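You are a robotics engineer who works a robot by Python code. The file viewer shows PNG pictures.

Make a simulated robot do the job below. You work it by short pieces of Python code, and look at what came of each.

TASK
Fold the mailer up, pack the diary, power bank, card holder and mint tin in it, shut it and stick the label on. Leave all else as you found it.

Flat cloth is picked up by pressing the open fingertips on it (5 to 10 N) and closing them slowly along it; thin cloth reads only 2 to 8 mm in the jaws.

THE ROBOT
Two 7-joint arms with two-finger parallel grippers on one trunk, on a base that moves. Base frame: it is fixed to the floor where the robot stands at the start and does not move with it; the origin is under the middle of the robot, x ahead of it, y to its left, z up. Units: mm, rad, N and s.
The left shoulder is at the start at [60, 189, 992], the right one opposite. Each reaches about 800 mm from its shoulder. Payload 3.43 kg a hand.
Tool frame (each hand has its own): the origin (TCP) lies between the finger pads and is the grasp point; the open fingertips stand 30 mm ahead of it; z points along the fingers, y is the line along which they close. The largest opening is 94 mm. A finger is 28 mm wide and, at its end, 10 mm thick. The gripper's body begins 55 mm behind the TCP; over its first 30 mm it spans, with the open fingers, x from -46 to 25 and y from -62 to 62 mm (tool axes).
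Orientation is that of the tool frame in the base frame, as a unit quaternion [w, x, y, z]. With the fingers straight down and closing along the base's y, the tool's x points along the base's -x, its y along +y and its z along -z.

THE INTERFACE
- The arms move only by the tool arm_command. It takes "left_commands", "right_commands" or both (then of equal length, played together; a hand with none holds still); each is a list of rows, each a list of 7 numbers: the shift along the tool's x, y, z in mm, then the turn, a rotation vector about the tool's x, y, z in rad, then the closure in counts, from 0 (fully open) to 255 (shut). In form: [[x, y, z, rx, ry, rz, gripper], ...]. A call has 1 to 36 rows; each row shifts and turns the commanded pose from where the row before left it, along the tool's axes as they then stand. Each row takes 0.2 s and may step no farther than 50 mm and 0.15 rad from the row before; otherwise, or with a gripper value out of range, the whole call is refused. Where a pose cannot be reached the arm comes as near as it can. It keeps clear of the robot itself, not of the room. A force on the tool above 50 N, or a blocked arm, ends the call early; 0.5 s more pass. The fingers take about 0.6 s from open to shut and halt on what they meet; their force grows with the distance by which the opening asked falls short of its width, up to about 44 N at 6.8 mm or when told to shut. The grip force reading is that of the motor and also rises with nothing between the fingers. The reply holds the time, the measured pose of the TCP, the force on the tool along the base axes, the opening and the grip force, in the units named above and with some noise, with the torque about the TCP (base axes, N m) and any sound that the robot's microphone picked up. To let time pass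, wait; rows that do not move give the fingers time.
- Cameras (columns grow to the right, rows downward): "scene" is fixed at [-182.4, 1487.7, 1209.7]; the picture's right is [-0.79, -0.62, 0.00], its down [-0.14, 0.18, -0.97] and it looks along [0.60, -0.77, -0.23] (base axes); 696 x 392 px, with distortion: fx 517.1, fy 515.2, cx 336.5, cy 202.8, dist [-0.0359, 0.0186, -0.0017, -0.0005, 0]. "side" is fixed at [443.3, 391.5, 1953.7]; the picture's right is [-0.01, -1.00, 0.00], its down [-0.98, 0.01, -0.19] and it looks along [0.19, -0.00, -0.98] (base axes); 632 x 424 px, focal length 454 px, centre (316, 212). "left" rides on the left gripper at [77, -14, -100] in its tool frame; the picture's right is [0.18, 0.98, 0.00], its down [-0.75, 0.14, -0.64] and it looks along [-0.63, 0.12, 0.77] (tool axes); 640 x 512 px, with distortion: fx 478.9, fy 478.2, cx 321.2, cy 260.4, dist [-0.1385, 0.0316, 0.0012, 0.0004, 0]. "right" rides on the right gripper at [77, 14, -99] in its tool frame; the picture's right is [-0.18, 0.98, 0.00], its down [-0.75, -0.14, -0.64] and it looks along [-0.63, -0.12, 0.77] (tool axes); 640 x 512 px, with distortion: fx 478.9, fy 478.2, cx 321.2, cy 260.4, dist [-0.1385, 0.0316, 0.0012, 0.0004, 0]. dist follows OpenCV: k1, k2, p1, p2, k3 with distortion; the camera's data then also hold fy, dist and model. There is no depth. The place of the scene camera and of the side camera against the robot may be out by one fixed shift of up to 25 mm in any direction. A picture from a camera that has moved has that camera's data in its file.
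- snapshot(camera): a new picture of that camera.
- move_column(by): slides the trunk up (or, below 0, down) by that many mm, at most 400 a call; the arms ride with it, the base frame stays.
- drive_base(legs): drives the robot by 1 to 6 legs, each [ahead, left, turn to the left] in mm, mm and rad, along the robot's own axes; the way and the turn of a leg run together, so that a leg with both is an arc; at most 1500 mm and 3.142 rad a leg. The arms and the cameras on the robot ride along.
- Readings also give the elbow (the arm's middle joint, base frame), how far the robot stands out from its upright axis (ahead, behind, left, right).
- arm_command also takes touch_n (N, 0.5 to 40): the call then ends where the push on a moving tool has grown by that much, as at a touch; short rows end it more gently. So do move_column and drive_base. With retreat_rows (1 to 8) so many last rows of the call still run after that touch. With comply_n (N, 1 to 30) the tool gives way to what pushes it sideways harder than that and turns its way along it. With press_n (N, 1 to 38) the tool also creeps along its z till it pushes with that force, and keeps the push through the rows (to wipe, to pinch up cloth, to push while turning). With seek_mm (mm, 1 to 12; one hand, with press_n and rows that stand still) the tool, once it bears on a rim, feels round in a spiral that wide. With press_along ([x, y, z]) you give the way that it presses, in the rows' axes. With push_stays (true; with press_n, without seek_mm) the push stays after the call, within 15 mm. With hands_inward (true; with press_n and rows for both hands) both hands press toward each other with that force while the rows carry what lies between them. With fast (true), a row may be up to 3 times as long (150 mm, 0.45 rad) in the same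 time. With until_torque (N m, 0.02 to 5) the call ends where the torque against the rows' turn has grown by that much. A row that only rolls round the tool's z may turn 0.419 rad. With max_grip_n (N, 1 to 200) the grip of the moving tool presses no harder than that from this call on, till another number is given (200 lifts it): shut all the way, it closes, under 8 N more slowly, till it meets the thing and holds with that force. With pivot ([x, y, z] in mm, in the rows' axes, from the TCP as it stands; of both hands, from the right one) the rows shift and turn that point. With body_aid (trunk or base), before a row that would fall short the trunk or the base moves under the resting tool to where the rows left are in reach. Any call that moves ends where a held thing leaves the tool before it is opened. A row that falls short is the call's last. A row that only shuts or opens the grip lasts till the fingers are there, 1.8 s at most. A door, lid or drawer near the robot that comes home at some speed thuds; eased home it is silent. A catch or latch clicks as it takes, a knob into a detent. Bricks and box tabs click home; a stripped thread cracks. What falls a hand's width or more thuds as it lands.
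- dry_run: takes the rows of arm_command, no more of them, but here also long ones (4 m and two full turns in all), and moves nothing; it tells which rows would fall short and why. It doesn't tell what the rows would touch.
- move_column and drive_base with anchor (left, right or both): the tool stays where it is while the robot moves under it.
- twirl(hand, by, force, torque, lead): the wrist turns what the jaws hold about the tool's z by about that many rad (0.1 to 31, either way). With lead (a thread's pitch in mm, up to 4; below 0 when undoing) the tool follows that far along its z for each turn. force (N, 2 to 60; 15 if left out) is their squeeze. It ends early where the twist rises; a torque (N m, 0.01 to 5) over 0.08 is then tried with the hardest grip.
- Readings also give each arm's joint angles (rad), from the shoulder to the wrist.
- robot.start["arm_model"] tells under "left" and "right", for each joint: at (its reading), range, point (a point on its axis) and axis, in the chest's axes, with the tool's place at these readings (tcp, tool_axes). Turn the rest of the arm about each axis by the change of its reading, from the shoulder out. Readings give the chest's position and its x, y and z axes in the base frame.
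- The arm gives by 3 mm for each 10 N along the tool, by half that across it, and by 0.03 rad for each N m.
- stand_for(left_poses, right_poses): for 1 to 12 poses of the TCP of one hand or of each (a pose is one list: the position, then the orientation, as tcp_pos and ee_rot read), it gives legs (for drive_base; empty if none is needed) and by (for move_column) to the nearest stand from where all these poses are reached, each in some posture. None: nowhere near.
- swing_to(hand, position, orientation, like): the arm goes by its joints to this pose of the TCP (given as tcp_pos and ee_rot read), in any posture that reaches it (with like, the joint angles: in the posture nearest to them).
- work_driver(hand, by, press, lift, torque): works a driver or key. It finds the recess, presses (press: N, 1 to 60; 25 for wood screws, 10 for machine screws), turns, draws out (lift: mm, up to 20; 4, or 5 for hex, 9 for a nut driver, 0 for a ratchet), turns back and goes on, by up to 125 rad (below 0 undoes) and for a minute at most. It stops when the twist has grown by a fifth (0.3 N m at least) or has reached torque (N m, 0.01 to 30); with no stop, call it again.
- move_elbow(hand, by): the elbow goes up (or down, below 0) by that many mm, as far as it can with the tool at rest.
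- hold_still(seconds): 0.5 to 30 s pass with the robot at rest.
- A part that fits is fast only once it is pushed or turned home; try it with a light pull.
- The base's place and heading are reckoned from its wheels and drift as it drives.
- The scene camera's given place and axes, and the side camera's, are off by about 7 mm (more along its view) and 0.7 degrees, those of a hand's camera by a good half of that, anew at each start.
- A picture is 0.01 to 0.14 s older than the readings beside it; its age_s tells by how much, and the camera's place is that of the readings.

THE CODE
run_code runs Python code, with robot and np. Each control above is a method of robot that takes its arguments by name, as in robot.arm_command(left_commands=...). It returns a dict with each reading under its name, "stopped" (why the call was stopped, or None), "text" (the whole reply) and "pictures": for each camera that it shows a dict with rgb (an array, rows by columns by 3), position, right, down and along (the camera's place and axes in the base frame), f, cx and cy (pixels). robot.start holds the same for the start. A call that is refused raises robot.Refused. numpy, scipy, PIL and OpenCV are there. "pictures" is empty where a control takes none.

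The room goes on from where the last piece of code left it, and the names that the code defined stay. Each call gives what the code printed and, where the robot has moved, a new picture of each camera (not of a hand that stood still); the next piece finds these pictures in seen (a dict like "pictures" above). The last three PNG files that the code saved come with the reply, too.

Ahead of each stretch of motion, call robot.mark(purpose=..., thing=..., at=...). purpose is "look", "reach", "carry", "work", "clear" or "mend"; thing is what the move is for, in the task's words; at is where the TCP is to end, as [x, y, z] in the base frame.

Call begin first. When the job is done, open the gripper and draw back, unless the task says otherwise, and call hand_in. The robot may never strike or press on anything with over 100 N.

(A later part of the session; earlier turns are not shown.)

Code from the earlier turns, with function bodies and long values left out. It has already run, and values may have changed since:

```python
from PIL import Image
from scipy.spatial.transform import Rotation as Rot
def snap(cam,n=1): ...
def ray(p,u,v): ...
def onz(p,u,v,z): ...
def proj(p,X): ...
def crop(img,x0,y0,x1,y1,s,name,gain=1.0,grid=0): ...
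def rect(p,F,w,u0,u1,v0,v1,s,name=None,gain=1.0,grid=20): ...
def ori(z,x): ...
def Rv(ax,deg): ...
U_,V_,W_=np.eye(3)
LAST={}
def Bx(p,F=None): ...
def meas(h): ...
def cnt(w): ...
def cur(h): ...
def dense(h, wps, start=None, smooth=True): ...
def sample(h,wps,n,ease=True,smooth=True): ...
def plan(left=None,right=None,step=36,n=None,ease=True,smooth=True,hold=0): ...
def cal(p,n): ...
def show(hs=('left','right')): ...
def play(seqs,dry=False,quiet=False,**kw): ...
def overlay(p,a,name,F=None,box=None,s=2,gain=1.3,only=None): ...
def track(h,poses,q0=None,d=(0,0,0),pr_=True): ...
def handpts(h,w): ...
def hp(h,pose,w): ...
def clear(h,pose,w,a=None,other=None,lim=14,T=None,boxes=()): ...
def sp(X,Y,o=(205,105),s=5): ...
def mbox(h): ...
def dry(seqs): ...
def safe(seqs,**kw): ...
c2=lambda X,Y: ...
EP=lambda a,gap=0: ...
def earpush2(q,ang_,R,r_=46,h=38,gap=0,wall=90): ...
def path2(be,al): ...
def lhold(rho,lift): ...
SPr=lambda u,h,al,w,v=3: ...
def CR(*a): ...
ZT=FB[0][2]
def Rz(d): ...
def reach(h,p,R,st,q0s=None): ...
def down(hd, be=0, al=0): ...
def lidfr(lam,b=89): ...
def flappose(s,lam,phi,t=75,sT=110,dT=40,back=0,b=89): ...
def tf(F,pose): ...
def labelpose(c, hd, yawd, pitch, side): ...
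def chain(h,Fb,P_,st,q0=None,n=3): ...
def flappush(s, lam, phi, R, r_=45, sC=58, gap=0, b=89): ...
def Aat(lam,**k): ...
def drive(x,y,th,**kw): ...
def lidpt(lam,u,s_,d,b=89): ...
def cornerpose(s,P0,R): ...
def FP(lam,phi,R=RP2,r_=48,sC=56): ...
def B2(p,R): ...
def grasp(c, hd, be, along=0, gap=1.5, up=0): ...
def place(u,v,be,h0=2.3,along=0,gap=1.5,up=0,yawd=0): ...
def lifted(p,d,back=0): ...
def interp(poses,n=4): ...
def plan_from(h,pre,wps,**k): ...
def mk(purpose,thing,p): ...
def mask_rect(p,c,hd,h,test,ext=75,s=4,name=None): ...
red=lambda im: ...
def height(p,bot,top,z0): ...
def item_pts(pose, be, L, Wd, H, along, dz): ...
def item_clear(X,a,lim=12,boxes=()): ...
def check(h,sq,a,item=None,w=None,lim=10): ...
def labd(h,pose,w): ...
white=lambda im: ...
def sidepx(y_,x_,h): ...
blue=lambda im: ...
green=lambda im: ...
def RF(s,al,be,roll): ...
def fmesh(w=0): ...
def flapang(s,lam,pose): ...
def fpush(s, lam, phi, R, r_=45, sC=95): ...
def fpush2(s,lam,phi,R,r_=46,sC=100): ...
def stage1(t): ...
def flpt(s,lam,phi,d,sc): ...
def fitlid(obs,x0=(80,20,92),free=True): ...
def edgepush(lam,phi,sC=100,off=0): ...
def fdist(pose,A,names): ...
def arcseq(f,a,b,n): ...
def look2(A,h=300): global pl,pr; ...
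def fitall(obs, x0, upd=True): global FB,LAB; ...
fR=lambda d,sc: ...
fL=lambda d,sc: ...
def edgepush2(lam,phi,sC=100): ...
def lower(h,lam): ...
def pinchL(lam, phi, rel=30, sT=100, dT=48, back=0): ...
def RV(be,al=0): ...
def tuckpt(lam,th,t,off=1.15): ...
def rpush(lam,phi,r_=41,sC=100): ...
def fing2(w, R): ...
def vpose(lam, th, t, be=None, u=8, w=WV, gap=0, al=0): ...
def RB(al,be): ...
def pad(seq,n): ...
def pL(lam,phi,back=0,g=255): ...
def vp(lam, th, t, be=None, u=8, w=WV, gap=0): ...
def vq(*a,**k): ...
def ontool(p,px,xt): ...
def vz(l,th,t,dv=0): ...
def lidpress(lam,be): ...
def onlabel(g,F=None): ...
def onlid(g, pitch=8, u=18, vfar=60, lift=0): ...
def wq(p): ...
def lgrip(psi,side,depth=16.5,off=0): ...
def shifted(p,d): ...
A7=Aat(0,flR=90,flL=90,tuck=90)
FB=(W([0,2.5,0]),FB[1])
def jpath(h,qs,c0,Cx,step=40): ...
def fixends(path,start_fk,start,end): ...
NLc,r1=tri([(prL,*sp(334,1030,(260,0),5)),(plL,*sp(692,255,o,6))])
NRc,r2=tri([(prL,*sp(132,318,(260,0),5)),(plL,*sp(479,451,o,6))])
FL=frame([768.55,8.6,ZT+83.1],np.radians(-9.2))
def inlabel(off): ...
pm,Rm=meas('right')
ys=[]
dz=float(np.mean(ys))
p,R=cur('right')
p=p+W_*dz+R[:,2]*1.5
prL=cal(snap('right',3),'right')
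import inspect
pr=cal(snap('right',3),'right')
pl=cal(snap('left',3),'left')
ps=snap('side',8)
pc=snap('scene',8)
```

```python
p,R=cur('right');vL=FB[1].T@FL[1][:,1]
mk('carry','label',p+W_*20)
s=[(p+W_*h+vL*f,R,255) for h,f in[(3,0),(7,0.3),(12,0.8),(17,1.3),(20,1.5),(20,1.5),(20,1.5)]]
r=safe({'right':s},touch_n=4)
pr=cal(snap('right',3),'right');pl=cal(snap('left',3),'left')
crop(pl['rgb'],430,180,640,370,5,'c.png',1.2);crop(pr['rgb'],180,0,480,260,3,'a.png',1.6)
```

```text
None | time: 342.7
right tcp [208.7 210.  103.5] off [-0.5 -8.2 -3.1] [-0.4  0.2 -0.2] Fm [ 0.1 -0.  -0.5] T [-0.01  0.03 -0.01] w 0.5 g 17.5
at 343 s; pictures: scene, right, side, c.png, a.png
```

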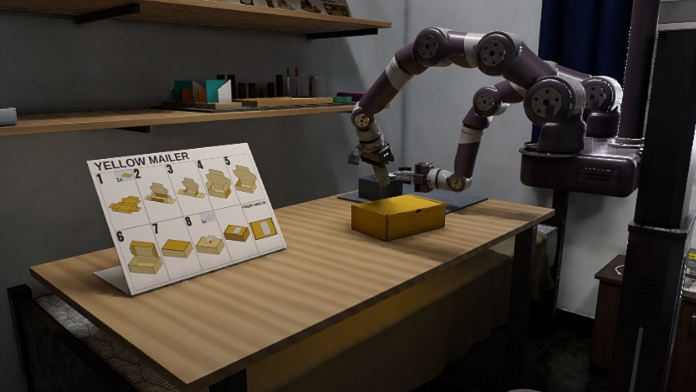

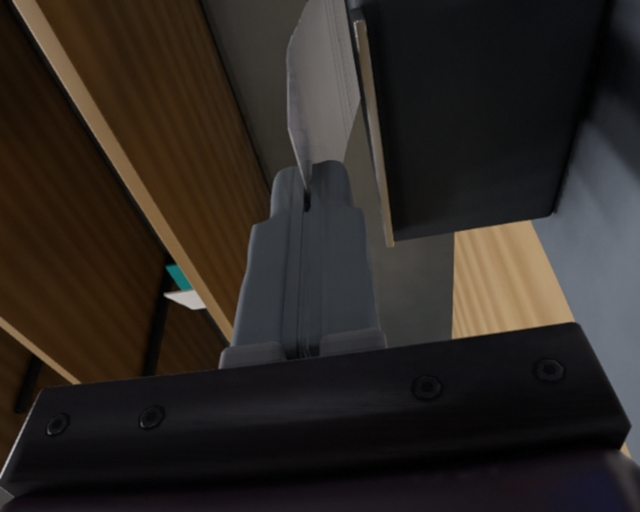

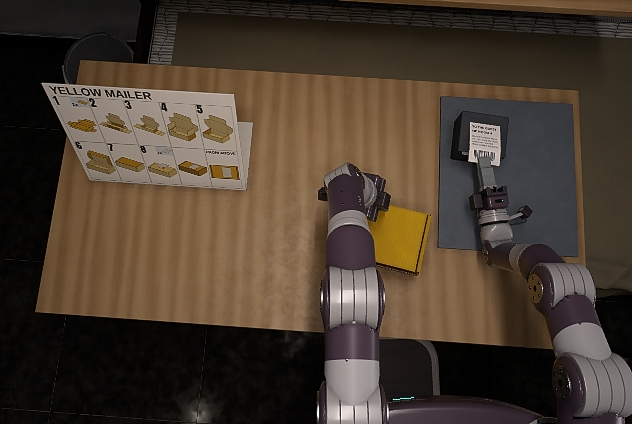

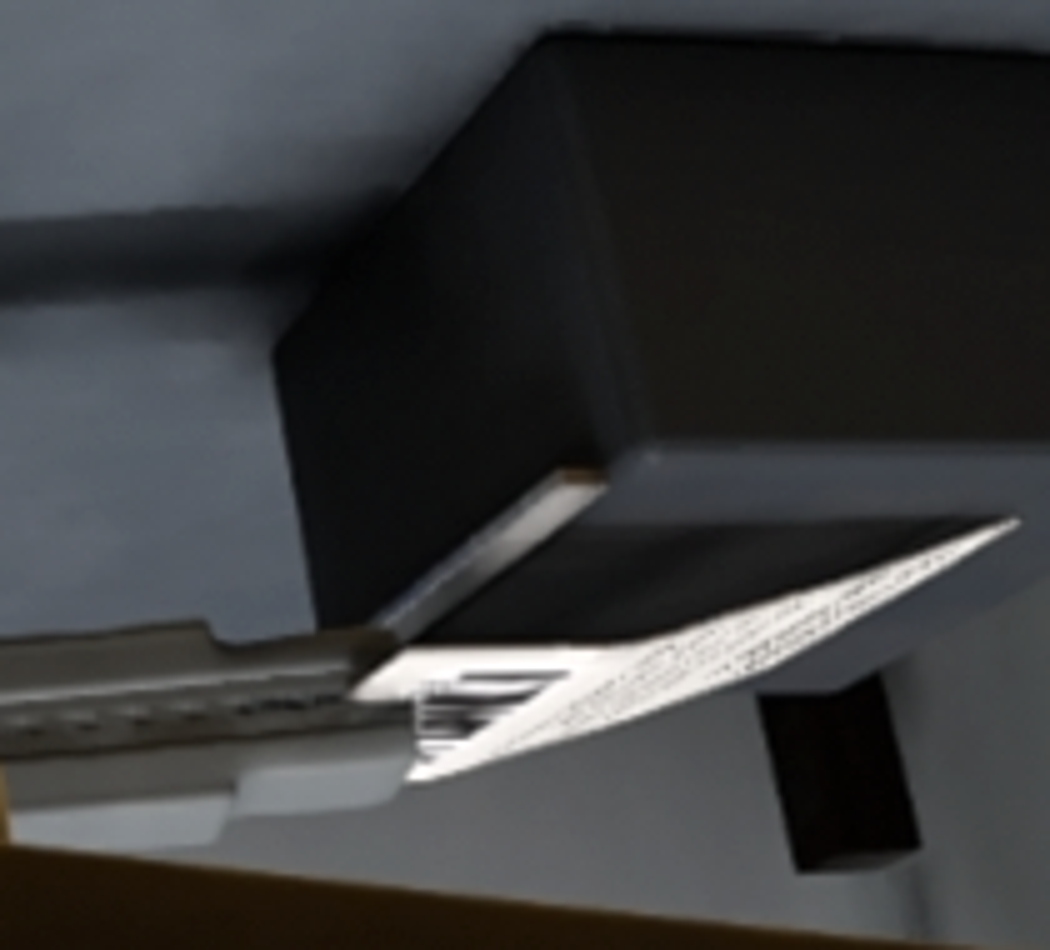

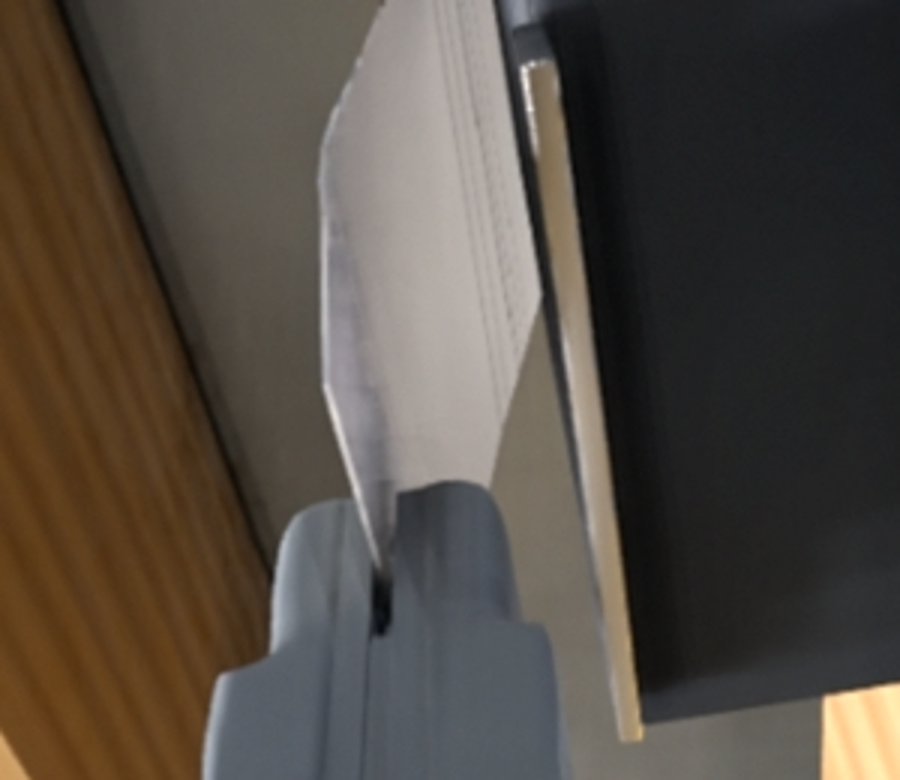

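```python
p,R=cur('right')
tgt=p+W_*48-vL*8
mk('carry','label',tgt)
s=[(p+W_*h+vL*f,R,255) for h,f in[(5,0),(12,-.5),(20,-1.5),(29,-3),(38,-5),(45,-7),(48,-8),(48,-8),(48,-8)]]
r=safe({'right':s},touch_n=4)
pr=cal(snap('right',3),'right');pl=cal(snap('left',3),'left')
crop(pl['rgb'],430,200,640,400,5,'c.png',1.2);crop(pr['rgb'],180,0,480,260,3,'a.png',1.6)
```

```text
None | time: 345.3
right tcp [209.6 203.6 152. ] off [-0.5 -6.6 -2.6] [ 0.1  0.3 -0.1] Fm [ 0.1  0.7 -0.1] T [-0.04  0.01 -0.04] w 0.5 g 17.2
at 345 s; pictures: scene, right, side, c.png, a.png
```

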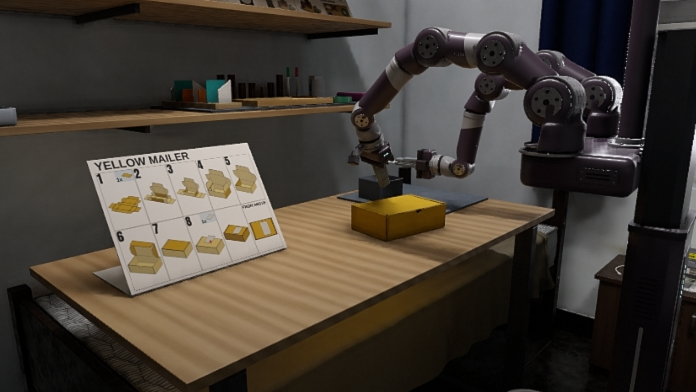

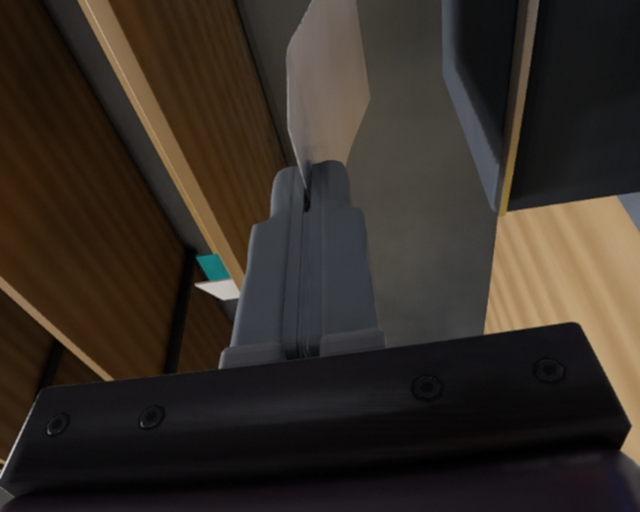

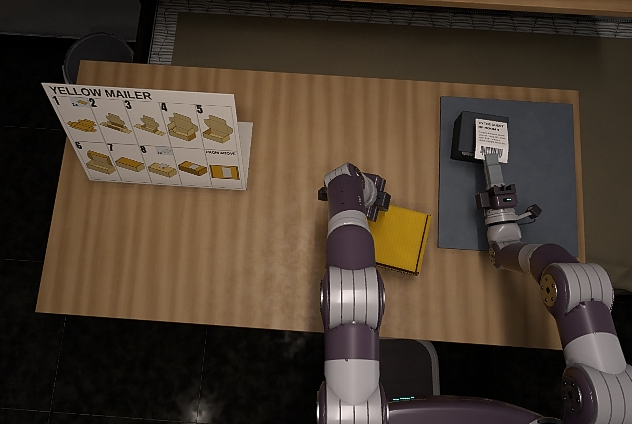

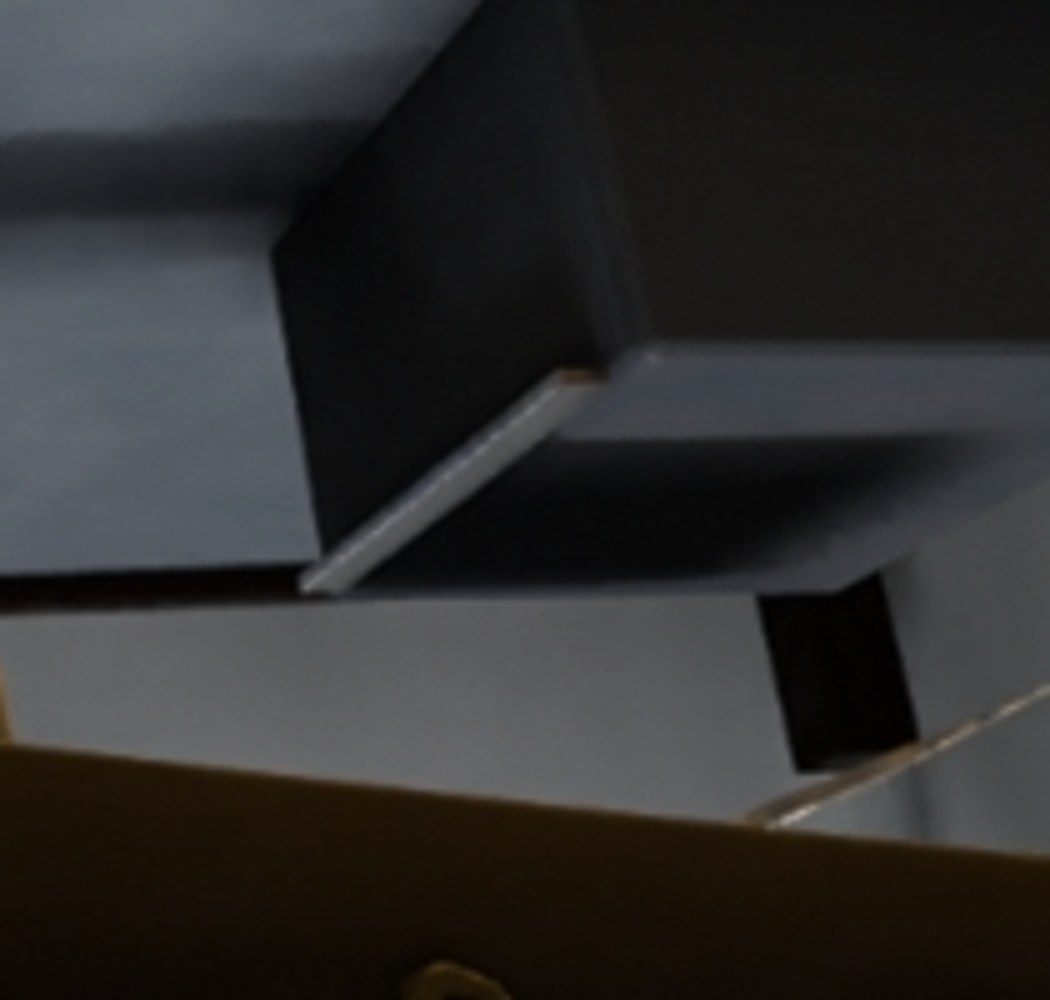

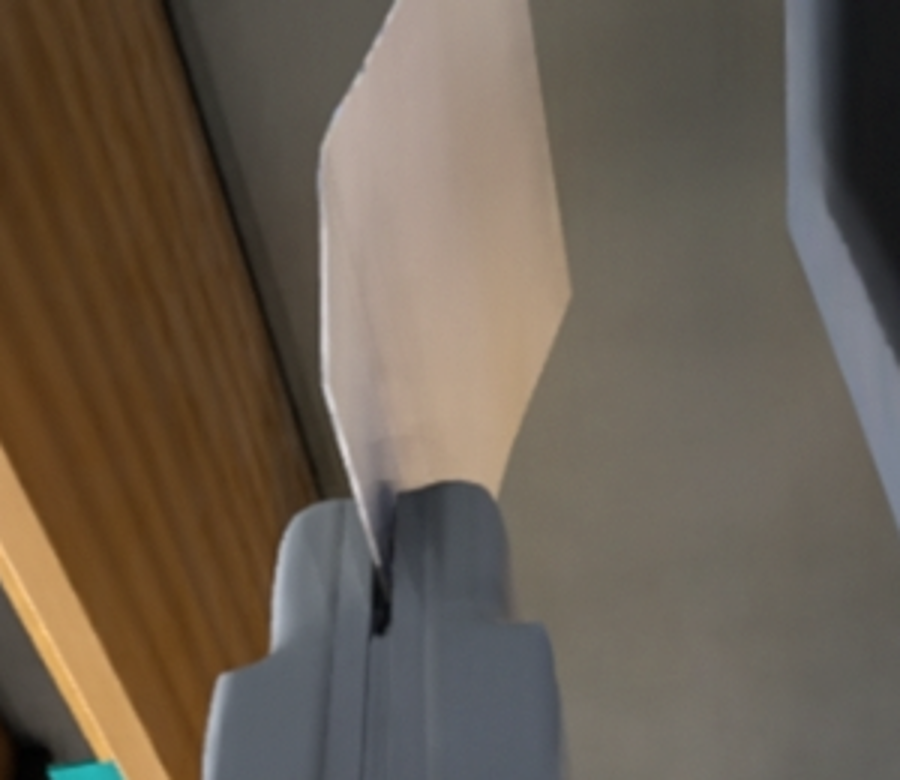

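```python
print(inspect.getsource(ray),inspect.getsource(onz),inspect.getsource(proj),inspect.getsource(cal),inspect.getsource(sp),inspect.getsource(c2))
# label frame in the tool: from grasp-time pose
pm,Rm=meas('right')
print(inlabel([0,0,0]))
ps=snap('side',8);pc=snap('scene',8)
crop(ps['rgb'],455,105,535,185,10,'b.png',1.0,grid=10)
Image.fromarray(pl['rgb']).resize((1280,1024),Image.BICUBIC).save('c.png')
crop(pc['rgb'],340,140,460,250,8,'a.png',1.3,grid=10)
```

```text
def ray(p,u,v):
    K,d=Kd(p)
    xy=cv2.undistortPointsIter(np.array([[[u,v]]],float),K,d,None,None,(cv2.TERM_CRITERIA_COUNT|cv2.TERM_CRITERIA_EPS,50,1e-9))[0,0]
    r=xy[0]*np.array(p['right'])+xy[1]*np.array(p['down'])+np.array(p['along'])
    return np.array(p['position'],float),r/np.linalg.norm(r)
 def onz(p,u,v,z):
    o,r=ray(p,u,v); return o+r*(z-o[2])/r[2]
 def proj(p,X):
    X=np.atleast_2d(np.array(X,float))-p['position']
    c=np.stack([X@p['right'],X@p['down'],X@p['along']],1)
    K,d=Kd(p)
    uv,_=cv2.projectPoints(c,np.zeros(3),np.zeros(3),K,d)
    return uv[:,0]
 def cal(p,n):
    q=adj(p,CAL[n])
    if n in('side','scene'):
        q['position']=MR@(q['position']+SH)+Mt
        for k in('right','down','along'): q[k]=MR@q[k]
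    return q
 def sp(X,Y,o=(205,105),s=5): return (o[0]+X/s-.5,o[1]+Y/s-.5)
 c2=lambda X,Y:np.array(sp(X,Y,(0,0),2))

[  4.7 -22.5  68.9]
at 345 s; pictures: b.png, c.png, a.png
```

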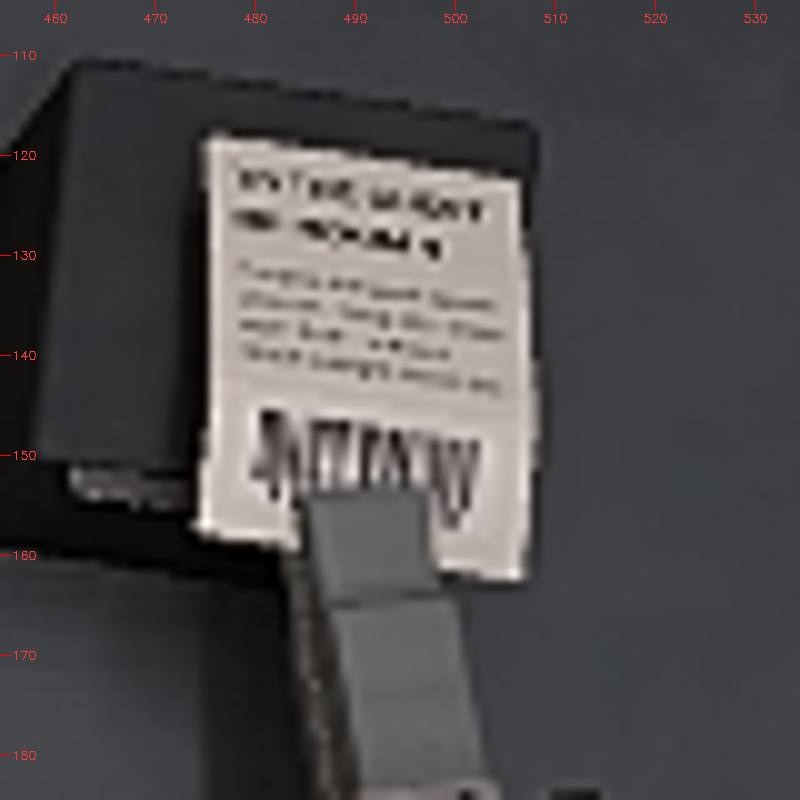

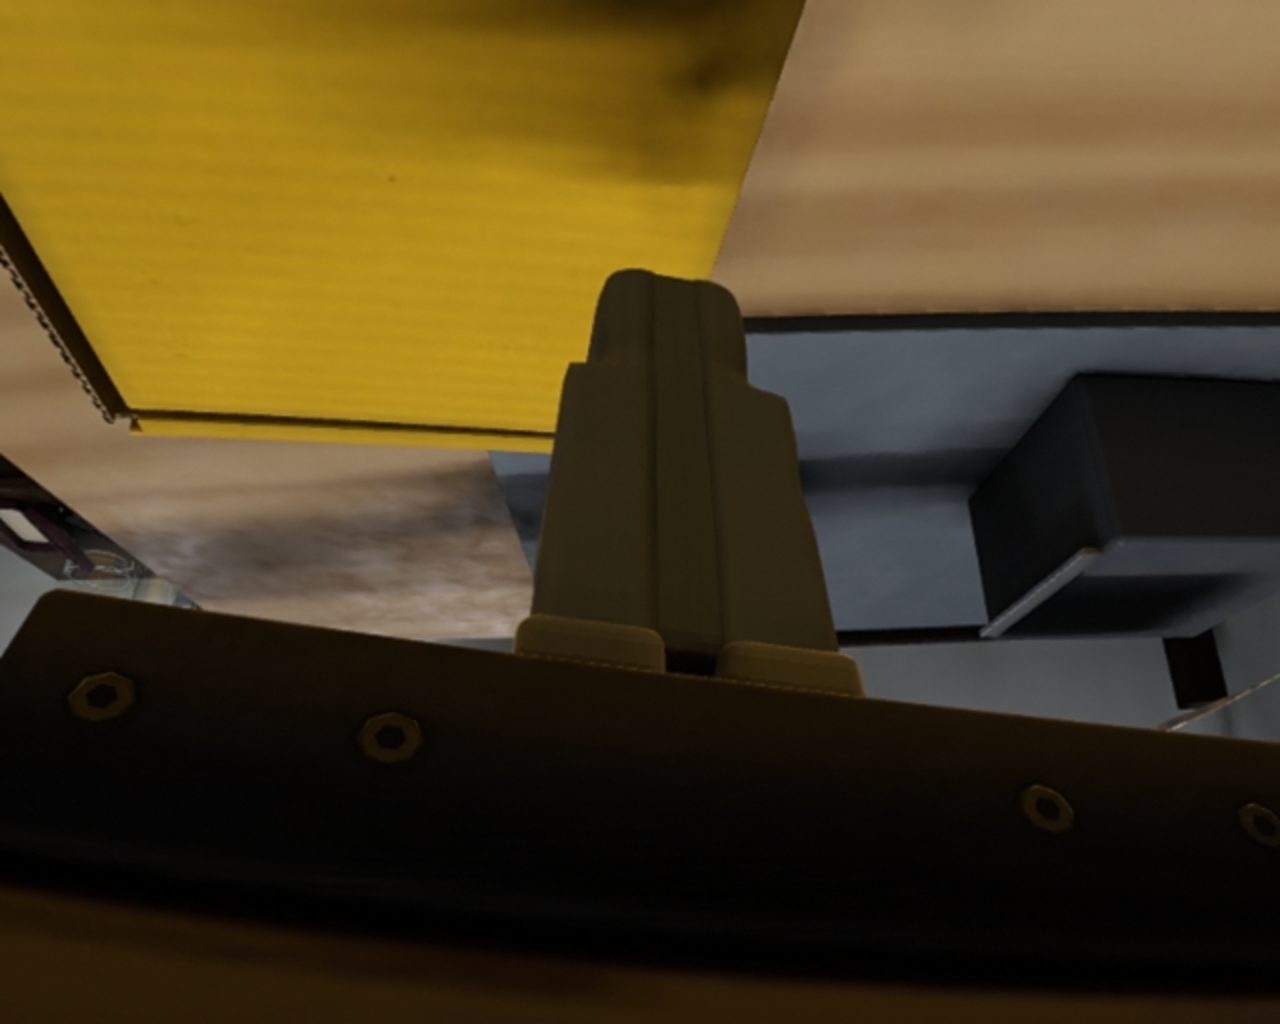

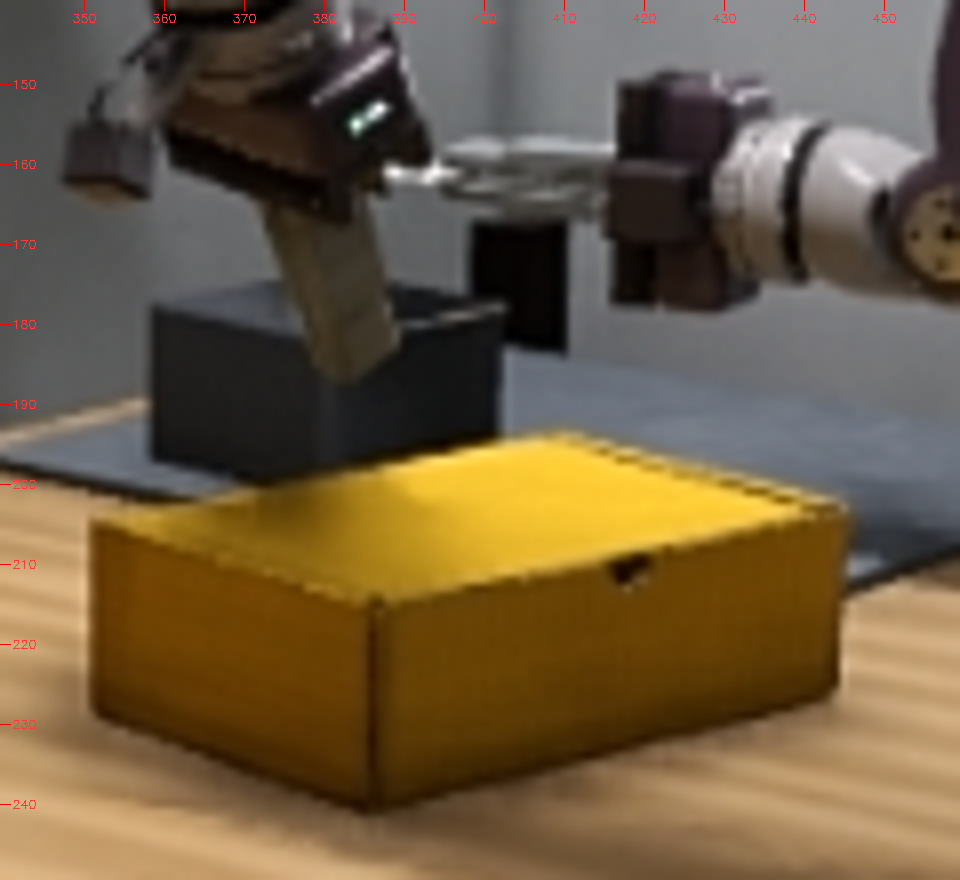

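```python
pm,Rm=meas('right')
# label frame riding with the tool (grasp: tip corners (-15.4,9.0),(11.6,16.2))
Rg=Rz(15)@ori(V_,U_); tipc=np.array([-1.9,12.6,0]); gA=(tipc-30*Rg[:,2],Rg)
def labframe(g=None):
    g=g or gA;p,R=meas('right');RL=R@g[1].T;return p-RL@g[0],RL
FH=labframe()
def onplane(p,uv,F,ax,val):
    o,r=ray(p,*uv);o=F[1].T@(o-F[0]);r=F[1].T@r;return (o+r*(val-o[ax])/r[ax]).round(1)
c3=lambda X,Y:(180+X/3-.5,Y/3-.5)
for n,uv,u in[('near right',c3(325,386),38.2),('kink r',c3(321,170),38.2),('r edge',c3(333,115),38.2),('r edge top',c3(397,0),38.2),('far left',c3(571,295),-38.2),('l edge',c3(515,440),-38.2),('l edge2',c3(498,497),-38.2)]:
    print(n,onplane(pr,uv,FH,0,u))
print('near right on plane',onplane(pr,c3(325,386),FH,2,0),'far edge top',onplane(pr,c3(529,0),FH,1,110))
sc=cal(ps,'side');s10=lambda X,Y:(455+X/10-.5,105+Y/10-.5)
for n,uv,h in[('nl',s10(198,538),0),('nr',s10(524,581),0),('fl',s10(205,135),-25),('fr',s10(521,179),-25),('tipL',s10(300,497),10),('tipR',s10(425,487),10)]:
    print(n,onplane(sc,uv,FH,2,h))
print('lid from left cam')
for uv in[(804,2),(760,135),(713,275),(133,410),(550,432),(2,195),(60,295),(128,408),(132,432),(548,451),(108,420),(2,255)]:
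    print(uv,Bx(onz(pl,*c2(*uv),ZT+75)).round(1))
rect(sc,FB,75,-130,130,-110,110,4,'b.png',1.2)
overlay(cal(pc,'scene'),A7,'a.png',box=(340,180,460,250),s=8)
```

```text
near right [38.2  1.8  2.5]
kink r [38.2 35.9  2.7]
r edge [38.2 46.3  1.4]
r edge top [38.2 69.8 -6.2]
far left [-38.2 112.6 -23.1]
l edge [-38.2  78.1 -10.3]
l edge2 [-38.2  65.9  -6.6]
near right on plane [ 48.8 -11.7   0. ] far edge top [ 16.1 110.  -22.6]
nl [-38.6   1.5   0. ]
nr [37.6  4.   0. ]
fl [-40.4 112.3 -25. ]
fr [ 36.6 114.  -25. ]
tipL [-19.3  11.7  10. ]
tipR [ 9. 19. 10.]
lid from left cam
(804, 2) [-42.5  71.8  75. ]
(760, 135) [-14.2  72.6  75. ]
(713, 275) [26.3 73.7 75. ]
(133, 410) [100.6 -68.4  75. ]
(550, 432) [100.  45.  75.]
(2, 195) [ 17.1 -70.2  75. ]
(60, 295) [ 49.5 -70.   75. ]
(128, 408) [ 99.7 -69.4  75. ]
(132, 432) [113.3 -72.4  75. ]
(548, 451) [111.3  45.3  75. ]
(108, 420) [107.  -77.2  75. ]
(2, 255) [ 36.  -77.8  75. ]
at 345 s; pictures: b.png, a.png
```

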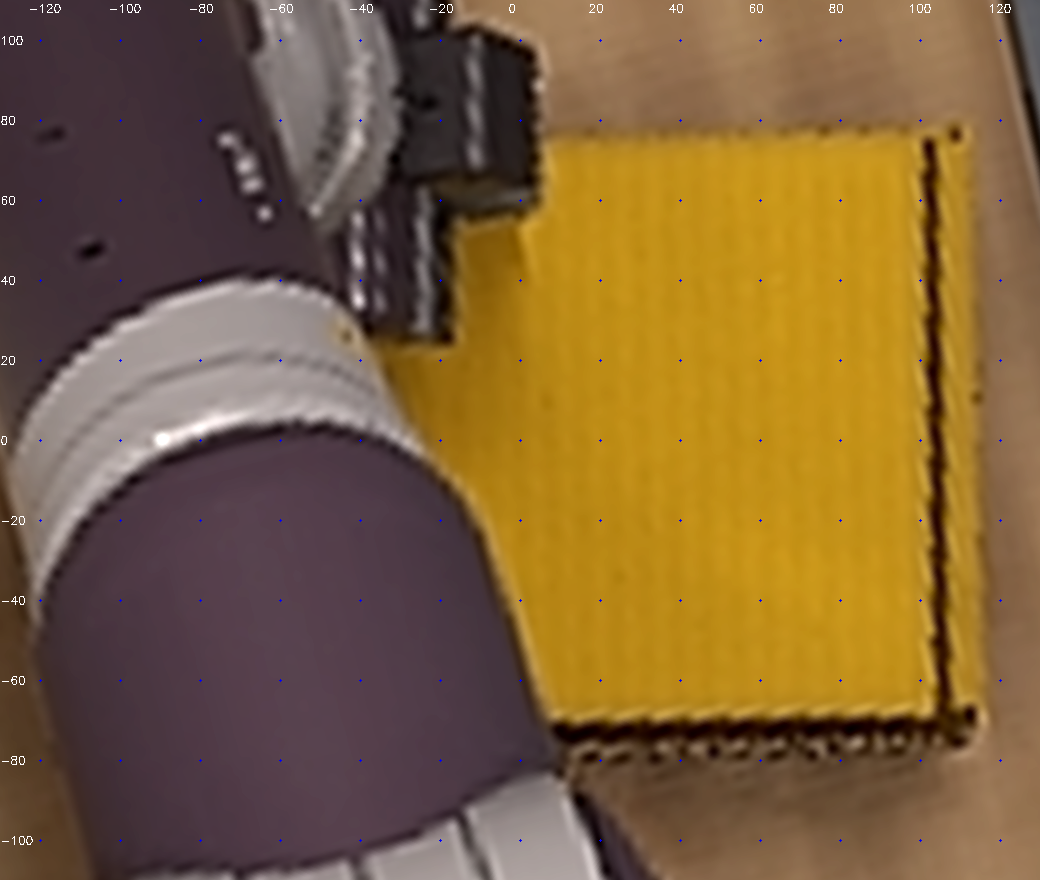

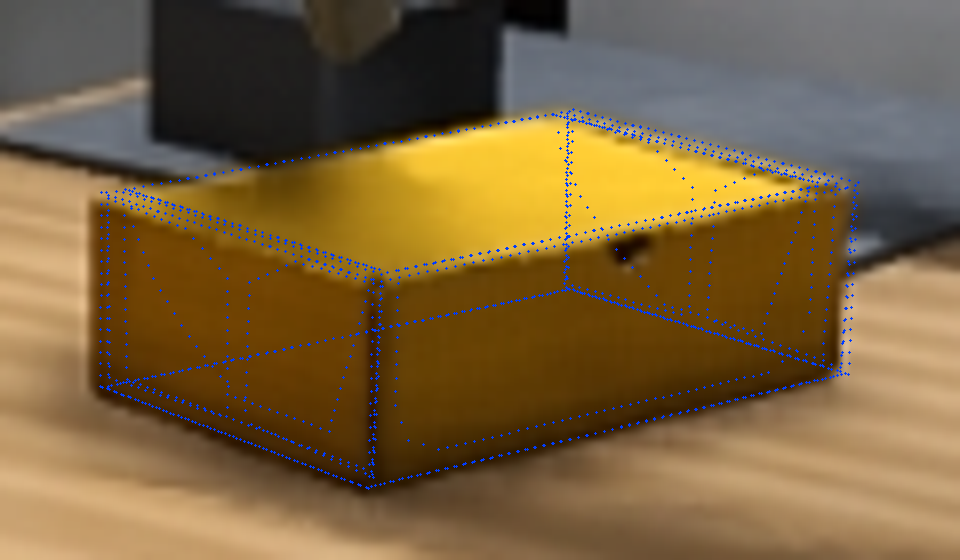

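```python
def labpose(org,pitch,yaw=0):
    Rp=Rz(yaw)@Rv(-U_,pitch);return np.array(org,float)+Rp@gA[0],Rp@gA[1]
LP=np.array([[u,v,h] for u in(-37,1.3,39.5) for v,h in[(1,0),(20,0),(38,0),(55,-3.5),(66,-6.6),(78,-10.3),(95,-16.5),(113,-23.5)]])
def labpts(pose): RL=pose[1]@gA[1].T;return (LP-gA[0])@RL.T+pose[0]
p,R=cur('right');offR=mbox('right')[0]-p;print(offR)
pre=labpose((15.7,-48,127),8)
yaw0=np.degrees(Rot.from_matrix(R@gA[1].T).as_rotvec());print(yaw0)
w1=labpose((165,70,150),2,4);w2=labpose((88,-22,141),5,1.5)
sq=plan(right=[(w1[0]-offR,w1[1]),(w2[0]-offR,w2[1]),(pre[0]-offR,pre[1])],step=34)
o=track('right',sq['right'],pr_=False);Lp=mbox('left')
from scipy.spatial import cKDTree
LH=np.vstack(list(hp('left',Lp,0).values()))
for (p_,R_,g),(q,e) in zip(sq['right'],o):
    P_=(p_+offR,R_);X=labpts(P_)
    print(P_[0].round(),q.round(2),round(e,1),clear('right',P_,0,A7,('left',Lp,0),lim=18),'label low',X[:,2].min().round(),'to left',cKDTree(LH).query(X)[0].min().round())
print(dry(sq))
for al,be in[(20,4),(12,0),(5,0),(0,0),(10,-6)]:
    Rl=RB(al,be);P_=(np.array([17,47,75.5])-30*Rl[:,2],Rl)
    print(al,be,[(q.round(2),round(e,1)) for q,e in track('left',[P_],pr_=False)],Rl[:,2].round(2))
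print(LAST['left_joint angles'],[j['range'] for j in robot.start['arm_model']['left']['joints']] if 'joints' in robot.start['arm_model']['left'] else robot.start['arm_model']['left'].keys())
```

```text
[-0.47884472 -6.62026421 -2.63734277]
[0.        0.        5.9542353]
[209. 192. 152.] [ 0.01  1.06  0.59  1.31 -0.1  -1.39 -1.55] 0.0 [] label low 128.0 to left 219.0
[207. 169. 152.] [-0.02  1.01  0.64  1.37 -0.07 -1.45 -1.56] 0.0 [] label low 128.0 to left 203.0
[201. 137. 152.] [-0.07  0.96  0.7   1.46 -0.01 -1.54 -1.57] 0.0 [] label low 126.0 to left 180.0
[192. 106. 151.] [-0.14  0.92  0.75  1.53  0.06 -1.61 -1.56] 0.0 [] label low 125.0 to left 159.0
[181.  76. 151.] [-0.22  0.89  0.79  1.58  0.15 -1.67 -1.54] 0.0 [] label low 124.0 to left 140.0
[170.  49. 150.] [-0.31  0.87  0.82  1.62  0.25 -1.71 -1.52] 0.0 [] label low 122.0 to left 125.0
[153.  20. 149.] [-0.44  0.86  0.85  1.65  0.39 -1.72 -1.48] 0.0 [] label low 119.0 to left 107.0
[132.  -6. 147.] [-0.58  0.85  0.85  1.66  0.55 -1.7  -1.44] 0.0 [] label low 115.0 to left 85.0
[108. -29. 144.] [-0.72  0.86  0.84  1.65  0.69 -1.65 -1.42] 0.0 [] label low 110.0 to left 61.0
[ 83. -44. 141.] [-0.83  0.87  0.81  1.61  0.81 -1.58 -1.44] 0.0 [] label low 105.0 to left 37.0
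[ 54. -56. 136.] [-0.91  0.9   0.76  1.56  0.9  -1.51 -1.48] 0.0 [] label low 97.0 to left 18.0
[ 33. -62. 131.] [-0.96  0.93  0.72  1.51  0.96 -1.46 -1.52] 0.0 [] label low 91.0 to left 18.0
[ 22. -64. 129.] [-0.98  0.95  0.7   1.48  0.98 -1.43 -1.54] 0.0 [] label low 88.0 to left 18.0
True
20 4 [(array([-0.11,  0.97,  0.35,  1.12, -2.61, -0.76,  1.  ]), np.float64(0.0))] [ 0.34  0.07 -0.94]
12 0 [(array([-0.17,  1.21, -0.16,  1.38, -2.83, -0.75,  1.25]), np.float64(0.1))] [ 0.21  0.   -0.98]
5 0 [(array([-0.19,  1.2 , -0.21,  1.5 , -2.83, -0.64,  1.25]), np.float64(21.2))] [ 0.09  0.   -1.  ]
0 0 [(array([-0.2 ,  1.18, -0.21,  1.56, -2.83, -0.56,  1.25]), np.float64(36.3))] [ 0.  0. -1.]
10 -6 [(array([-0.17,  1.29, -0.21,  1.31, -2.83, -0.88,  1.27]), np.float64(16.0))] [ 0.17 -0.1  -0.98]
[-0.012, 0.892, 0.337, 1.131, -2.536, -0.888, 0.881] dict_keys(['at', 'range', 'point', 'axis', 'slides', 'tcp', 'tool_axes'])
at 345 s; pictures: scene, side
```

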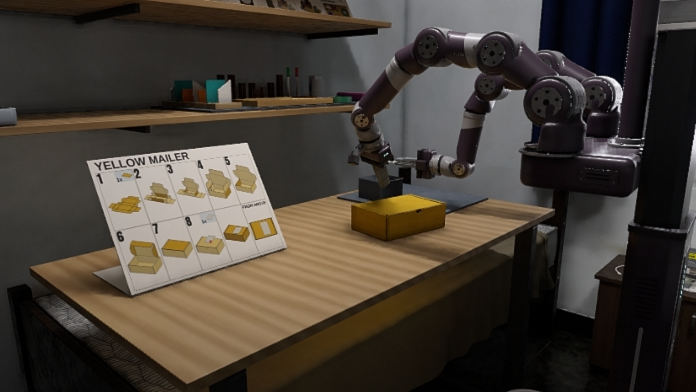

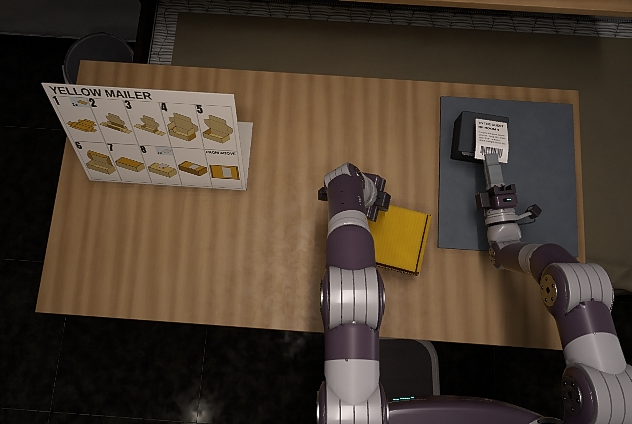

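```python
pre=labpose((15.7,-48,130),8)
offL=mbox('left')[0]-cur('left')[0]
RT=RB(20,4);lpre=np.array([-2,45,160.])
sq=plan(left=[(lpre-offL,RT)],right=[(w1[0]-offR,w1[1]),(w2[0]-offR+W_*1,w2[1]),(pre[0]-offR,pre[1])],step=31,hold=2)
print(len(sq['left']))
for (pL,RL_,_),(p_,R_,g) in zip(sq['left'],sq['right']):
    P_=(p_+offR,R_);X=labpts(P_);Lp=(pL+offL,RL_);LH=np.vstack(list(hp('left',Lp,0).values()))
    c=clear('right',P_,0,A7,('left',Lp,0),lim=18);d=cKDTree(LH).query(X)[0].min()
    assert not c and d>18,(c,d)
mk('carry','label',pre[0])
r=safe(sq)
pr=cal(snap('right',3),'right');pl=cal(snap('left',3),'left')
Image.fromarray(pl['rgb']).resize((1280,1024),Image.BICUBIC).save('c.png')
```

```text
16
Traceback (most recent call last):
  File "code235", line 9, in <module>
    assert not c and d>18,(c,d)
           ^^^^^^^^^^^^^^
AssertionError: ([], np.float64(14.401539979810432))
at 345 s; pictures: none, as the robot has not moved
```

```python
lpre=np.array([-14,47,164.])
sq=plan(left=[(lpre-offL,RT)],right=[(w1[0]-offR,w1[1]),(w2[0]-offR+W_*1,w2[1]),(pre[0]-offR,pre[1])],step=31,hold=2)
ds=[]
for (pL,RL_,_),(p_,R_,g) in zip(sq['left'],sq['right']):
    P_=(p_+offR,R_);X=labpts(P_);Lp=(pL+offL,RL_);LH=np.vstack(list(hp('left',Lp,0).values()))
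    c=clear('right',P_,0,A7,('left',Lp,0),lim=18);d=cKDTree(LH).query(X)[0].min();ds.append(round(d))
    assert not c
print(ds);assert min(ds)>18
mk('carry','label',pre[0])
r=safe(sq)
pr=cal(snap('right',3),'right');pl=cal(snap('left',3),'left')
Image.fromarray(pl['rgb']).resize((1280,1024),Image.BICUBIC).save('c.png')
```

```text
[219, 204, 183, 162, 143, 127, 113, 94, 72, 50, 29, 22, 22, 25, 25, 25]
None | time: 349.2
left tcp [-14.4  46.4 162.8] off [ 1.5 -4.3  0.2] [ 0.3  0.4 -0.2] Fm [-0.3 -0.1  0.2] T [ 0.02 -0.01  0.  ] w 0.4 g 34.0
right tcp [ 21.9 -66.7 136.8] off [-0.1 -9.1  1.9] [-0.2  0.2 -0. ] Fm [-0.1  0.2 -0.2] T [ 0.01 -0.02 -0.02] w 0.5 g 17.5
at 349 s; pictures: scene, right, left, side, c.png
```

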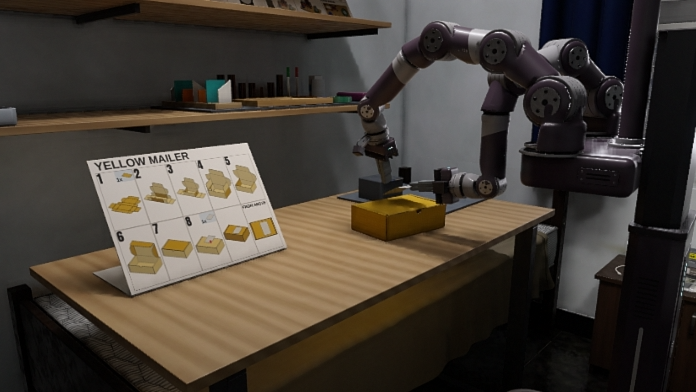

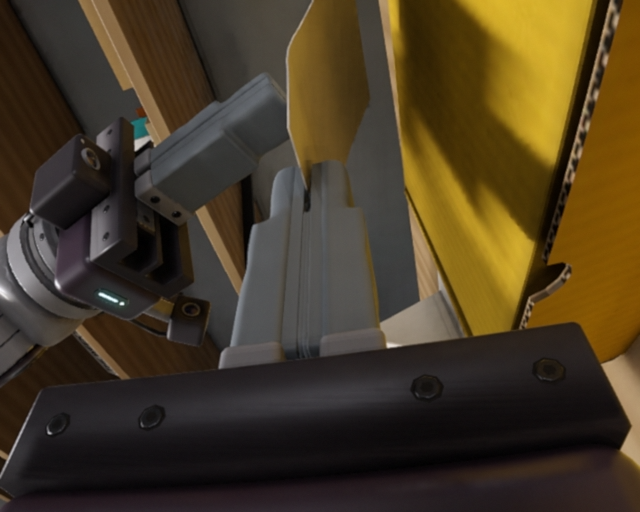

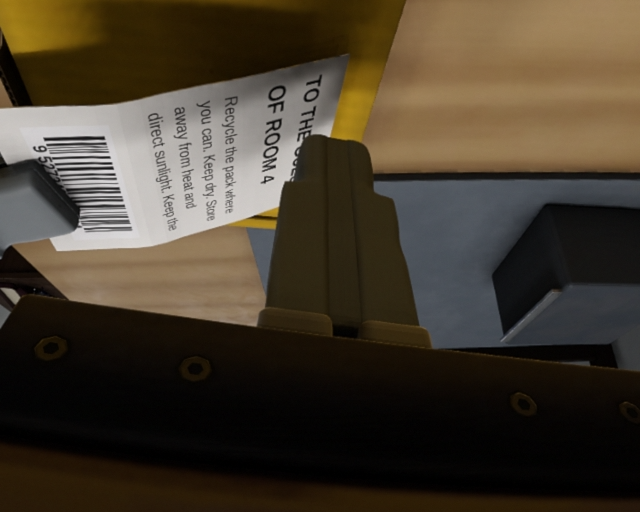

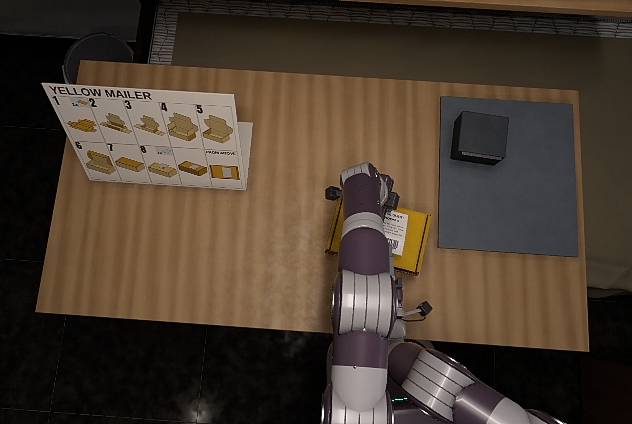

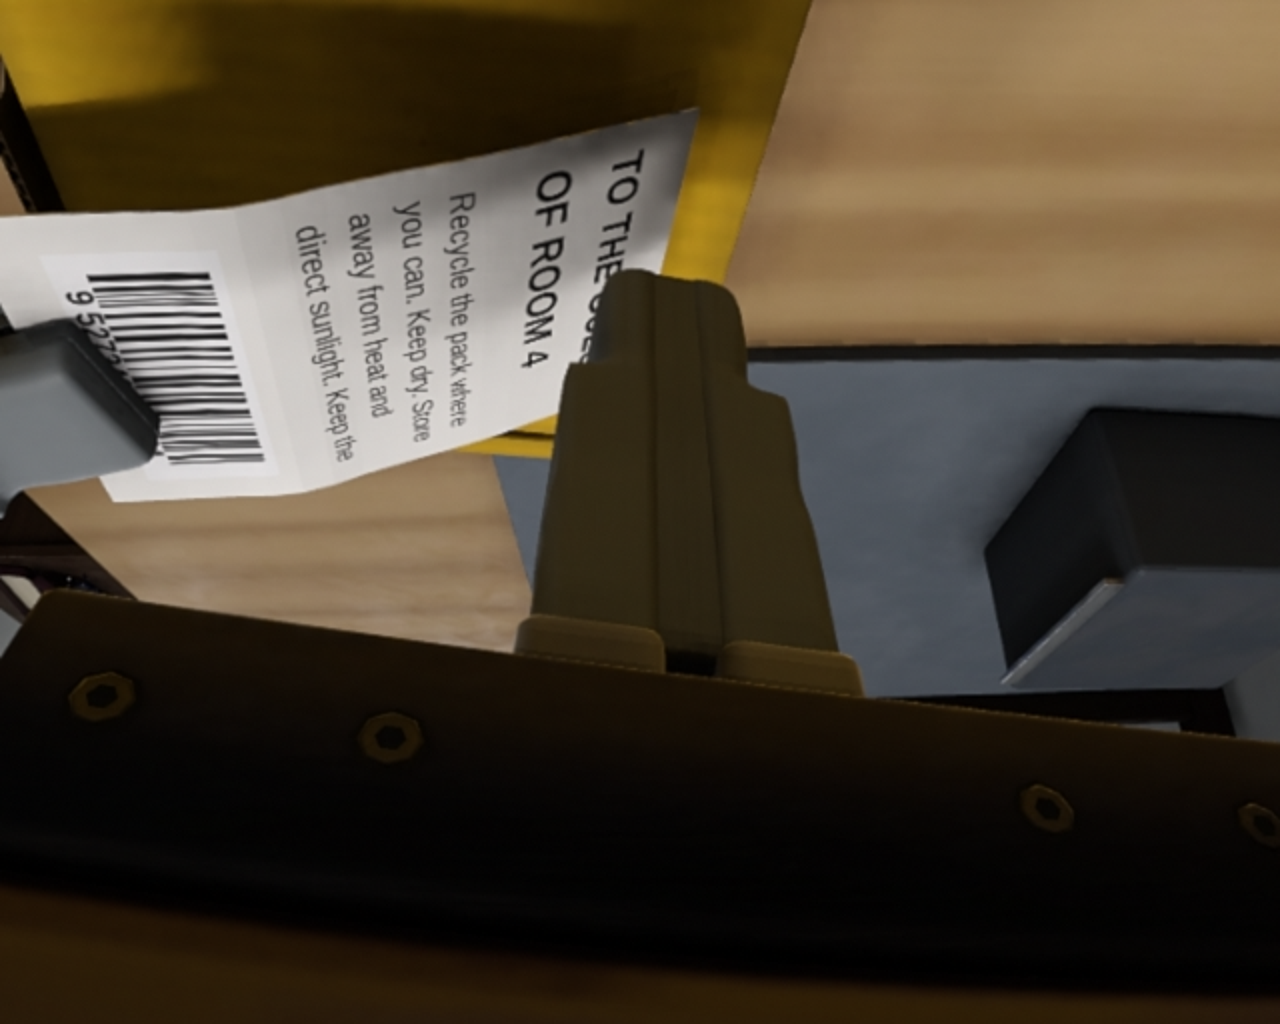

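```python
X=labpts(mbox('right'));print('model: nl,fl,nr,fr',X[0].round(1),X[7].round(1),X[16].round(1),X[23].round(1))
crop(pr['rgb'],260,0,640,360,3,'a.png',1.4,grid=20)
sc=cal(snap('side',8),'side');rect(sc,FB,75,-130,130,-110,110,4,'b.png',1.2)
def tri2(obs):
    A=np.zeros((3,3));b=np.zeros(3);rs=[ray(p,*uv) for p,uv in obs]
    for o,r in rs: M=np.eye(3)-np.outer(r,r);A+=M;b+=M@o
    x=np.linalg.solve(A,b);return Bx(x).round(1),[round(float(np.linalg.norm(np.cross(x-o,r))),1) for o,r in rs]
print('far left',tri2([(pl,c2(698,108)),(pr,(370,102))]))
print('near right',tri2([(pl,c2(114,502)),(pr,(288,128))]))
print('kink right',tri2([(pl,c2(300,493)),(pr,(287,55))]))
for uv in[(811,2),(770,135),(728,270),(500,431),(552,435),(2,62),(62,205)]:
    print(uv,Bx(onz(pl,*c2(*uv),ZT+75)).round(1))
for uv,h in[((698,108),X[7][2]),((661,265),X[7][2]),((114,502),X[16][2]),((300,493),X[18][2]),((2,217),X[0][2]),((225,208),X[2][2])]:
    print('label',uv,Bx(onz(pl,*c2(*uv),ZT+h)).round(1))
```

```text
model: nl,fl,nr,fr [-21.  -49.4 134.5] [-21.   58.1  95.3] [ 55.5 -49.5 134.2] [55.5 58.  95. ]
far left (array([-23.2,  53.1,  93.6]), [0.6, 0.6])
near right (array([ 54.1, -50.2, 133. ]), [1.0, 1.0])
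kink right (array([ 52.3, -13.6, 128.4]), [0.8, 0.8])
(811, 2) [-35.3  70.5  75. ]
(770, 135) [-7.2 71.1 75. ]
(728, 270) [29.5 71.9 75. ]
(500, 431) [99.4 24.9 75. ]
(552, 435) [99.1 39.2 75. ]
(2, 62) [ -5.2 -72.1  75. ]
(62, 205) [ 29.7 -71.6  75. ]
label (698, 108) [-25.   52.3  95.3]
label (661, 265) [10.8 53.  95.3]
label (114, 502) [ 50.1 -49.1 134.2]
label (300, 493) [ 50.  -13.4 128.9]
label (2, 217) [-24.9 -42.5 134.5]
label (225, 208) [-24.5 -13.9 129.2]
at 349 s; pictures: a.png, b.png
```

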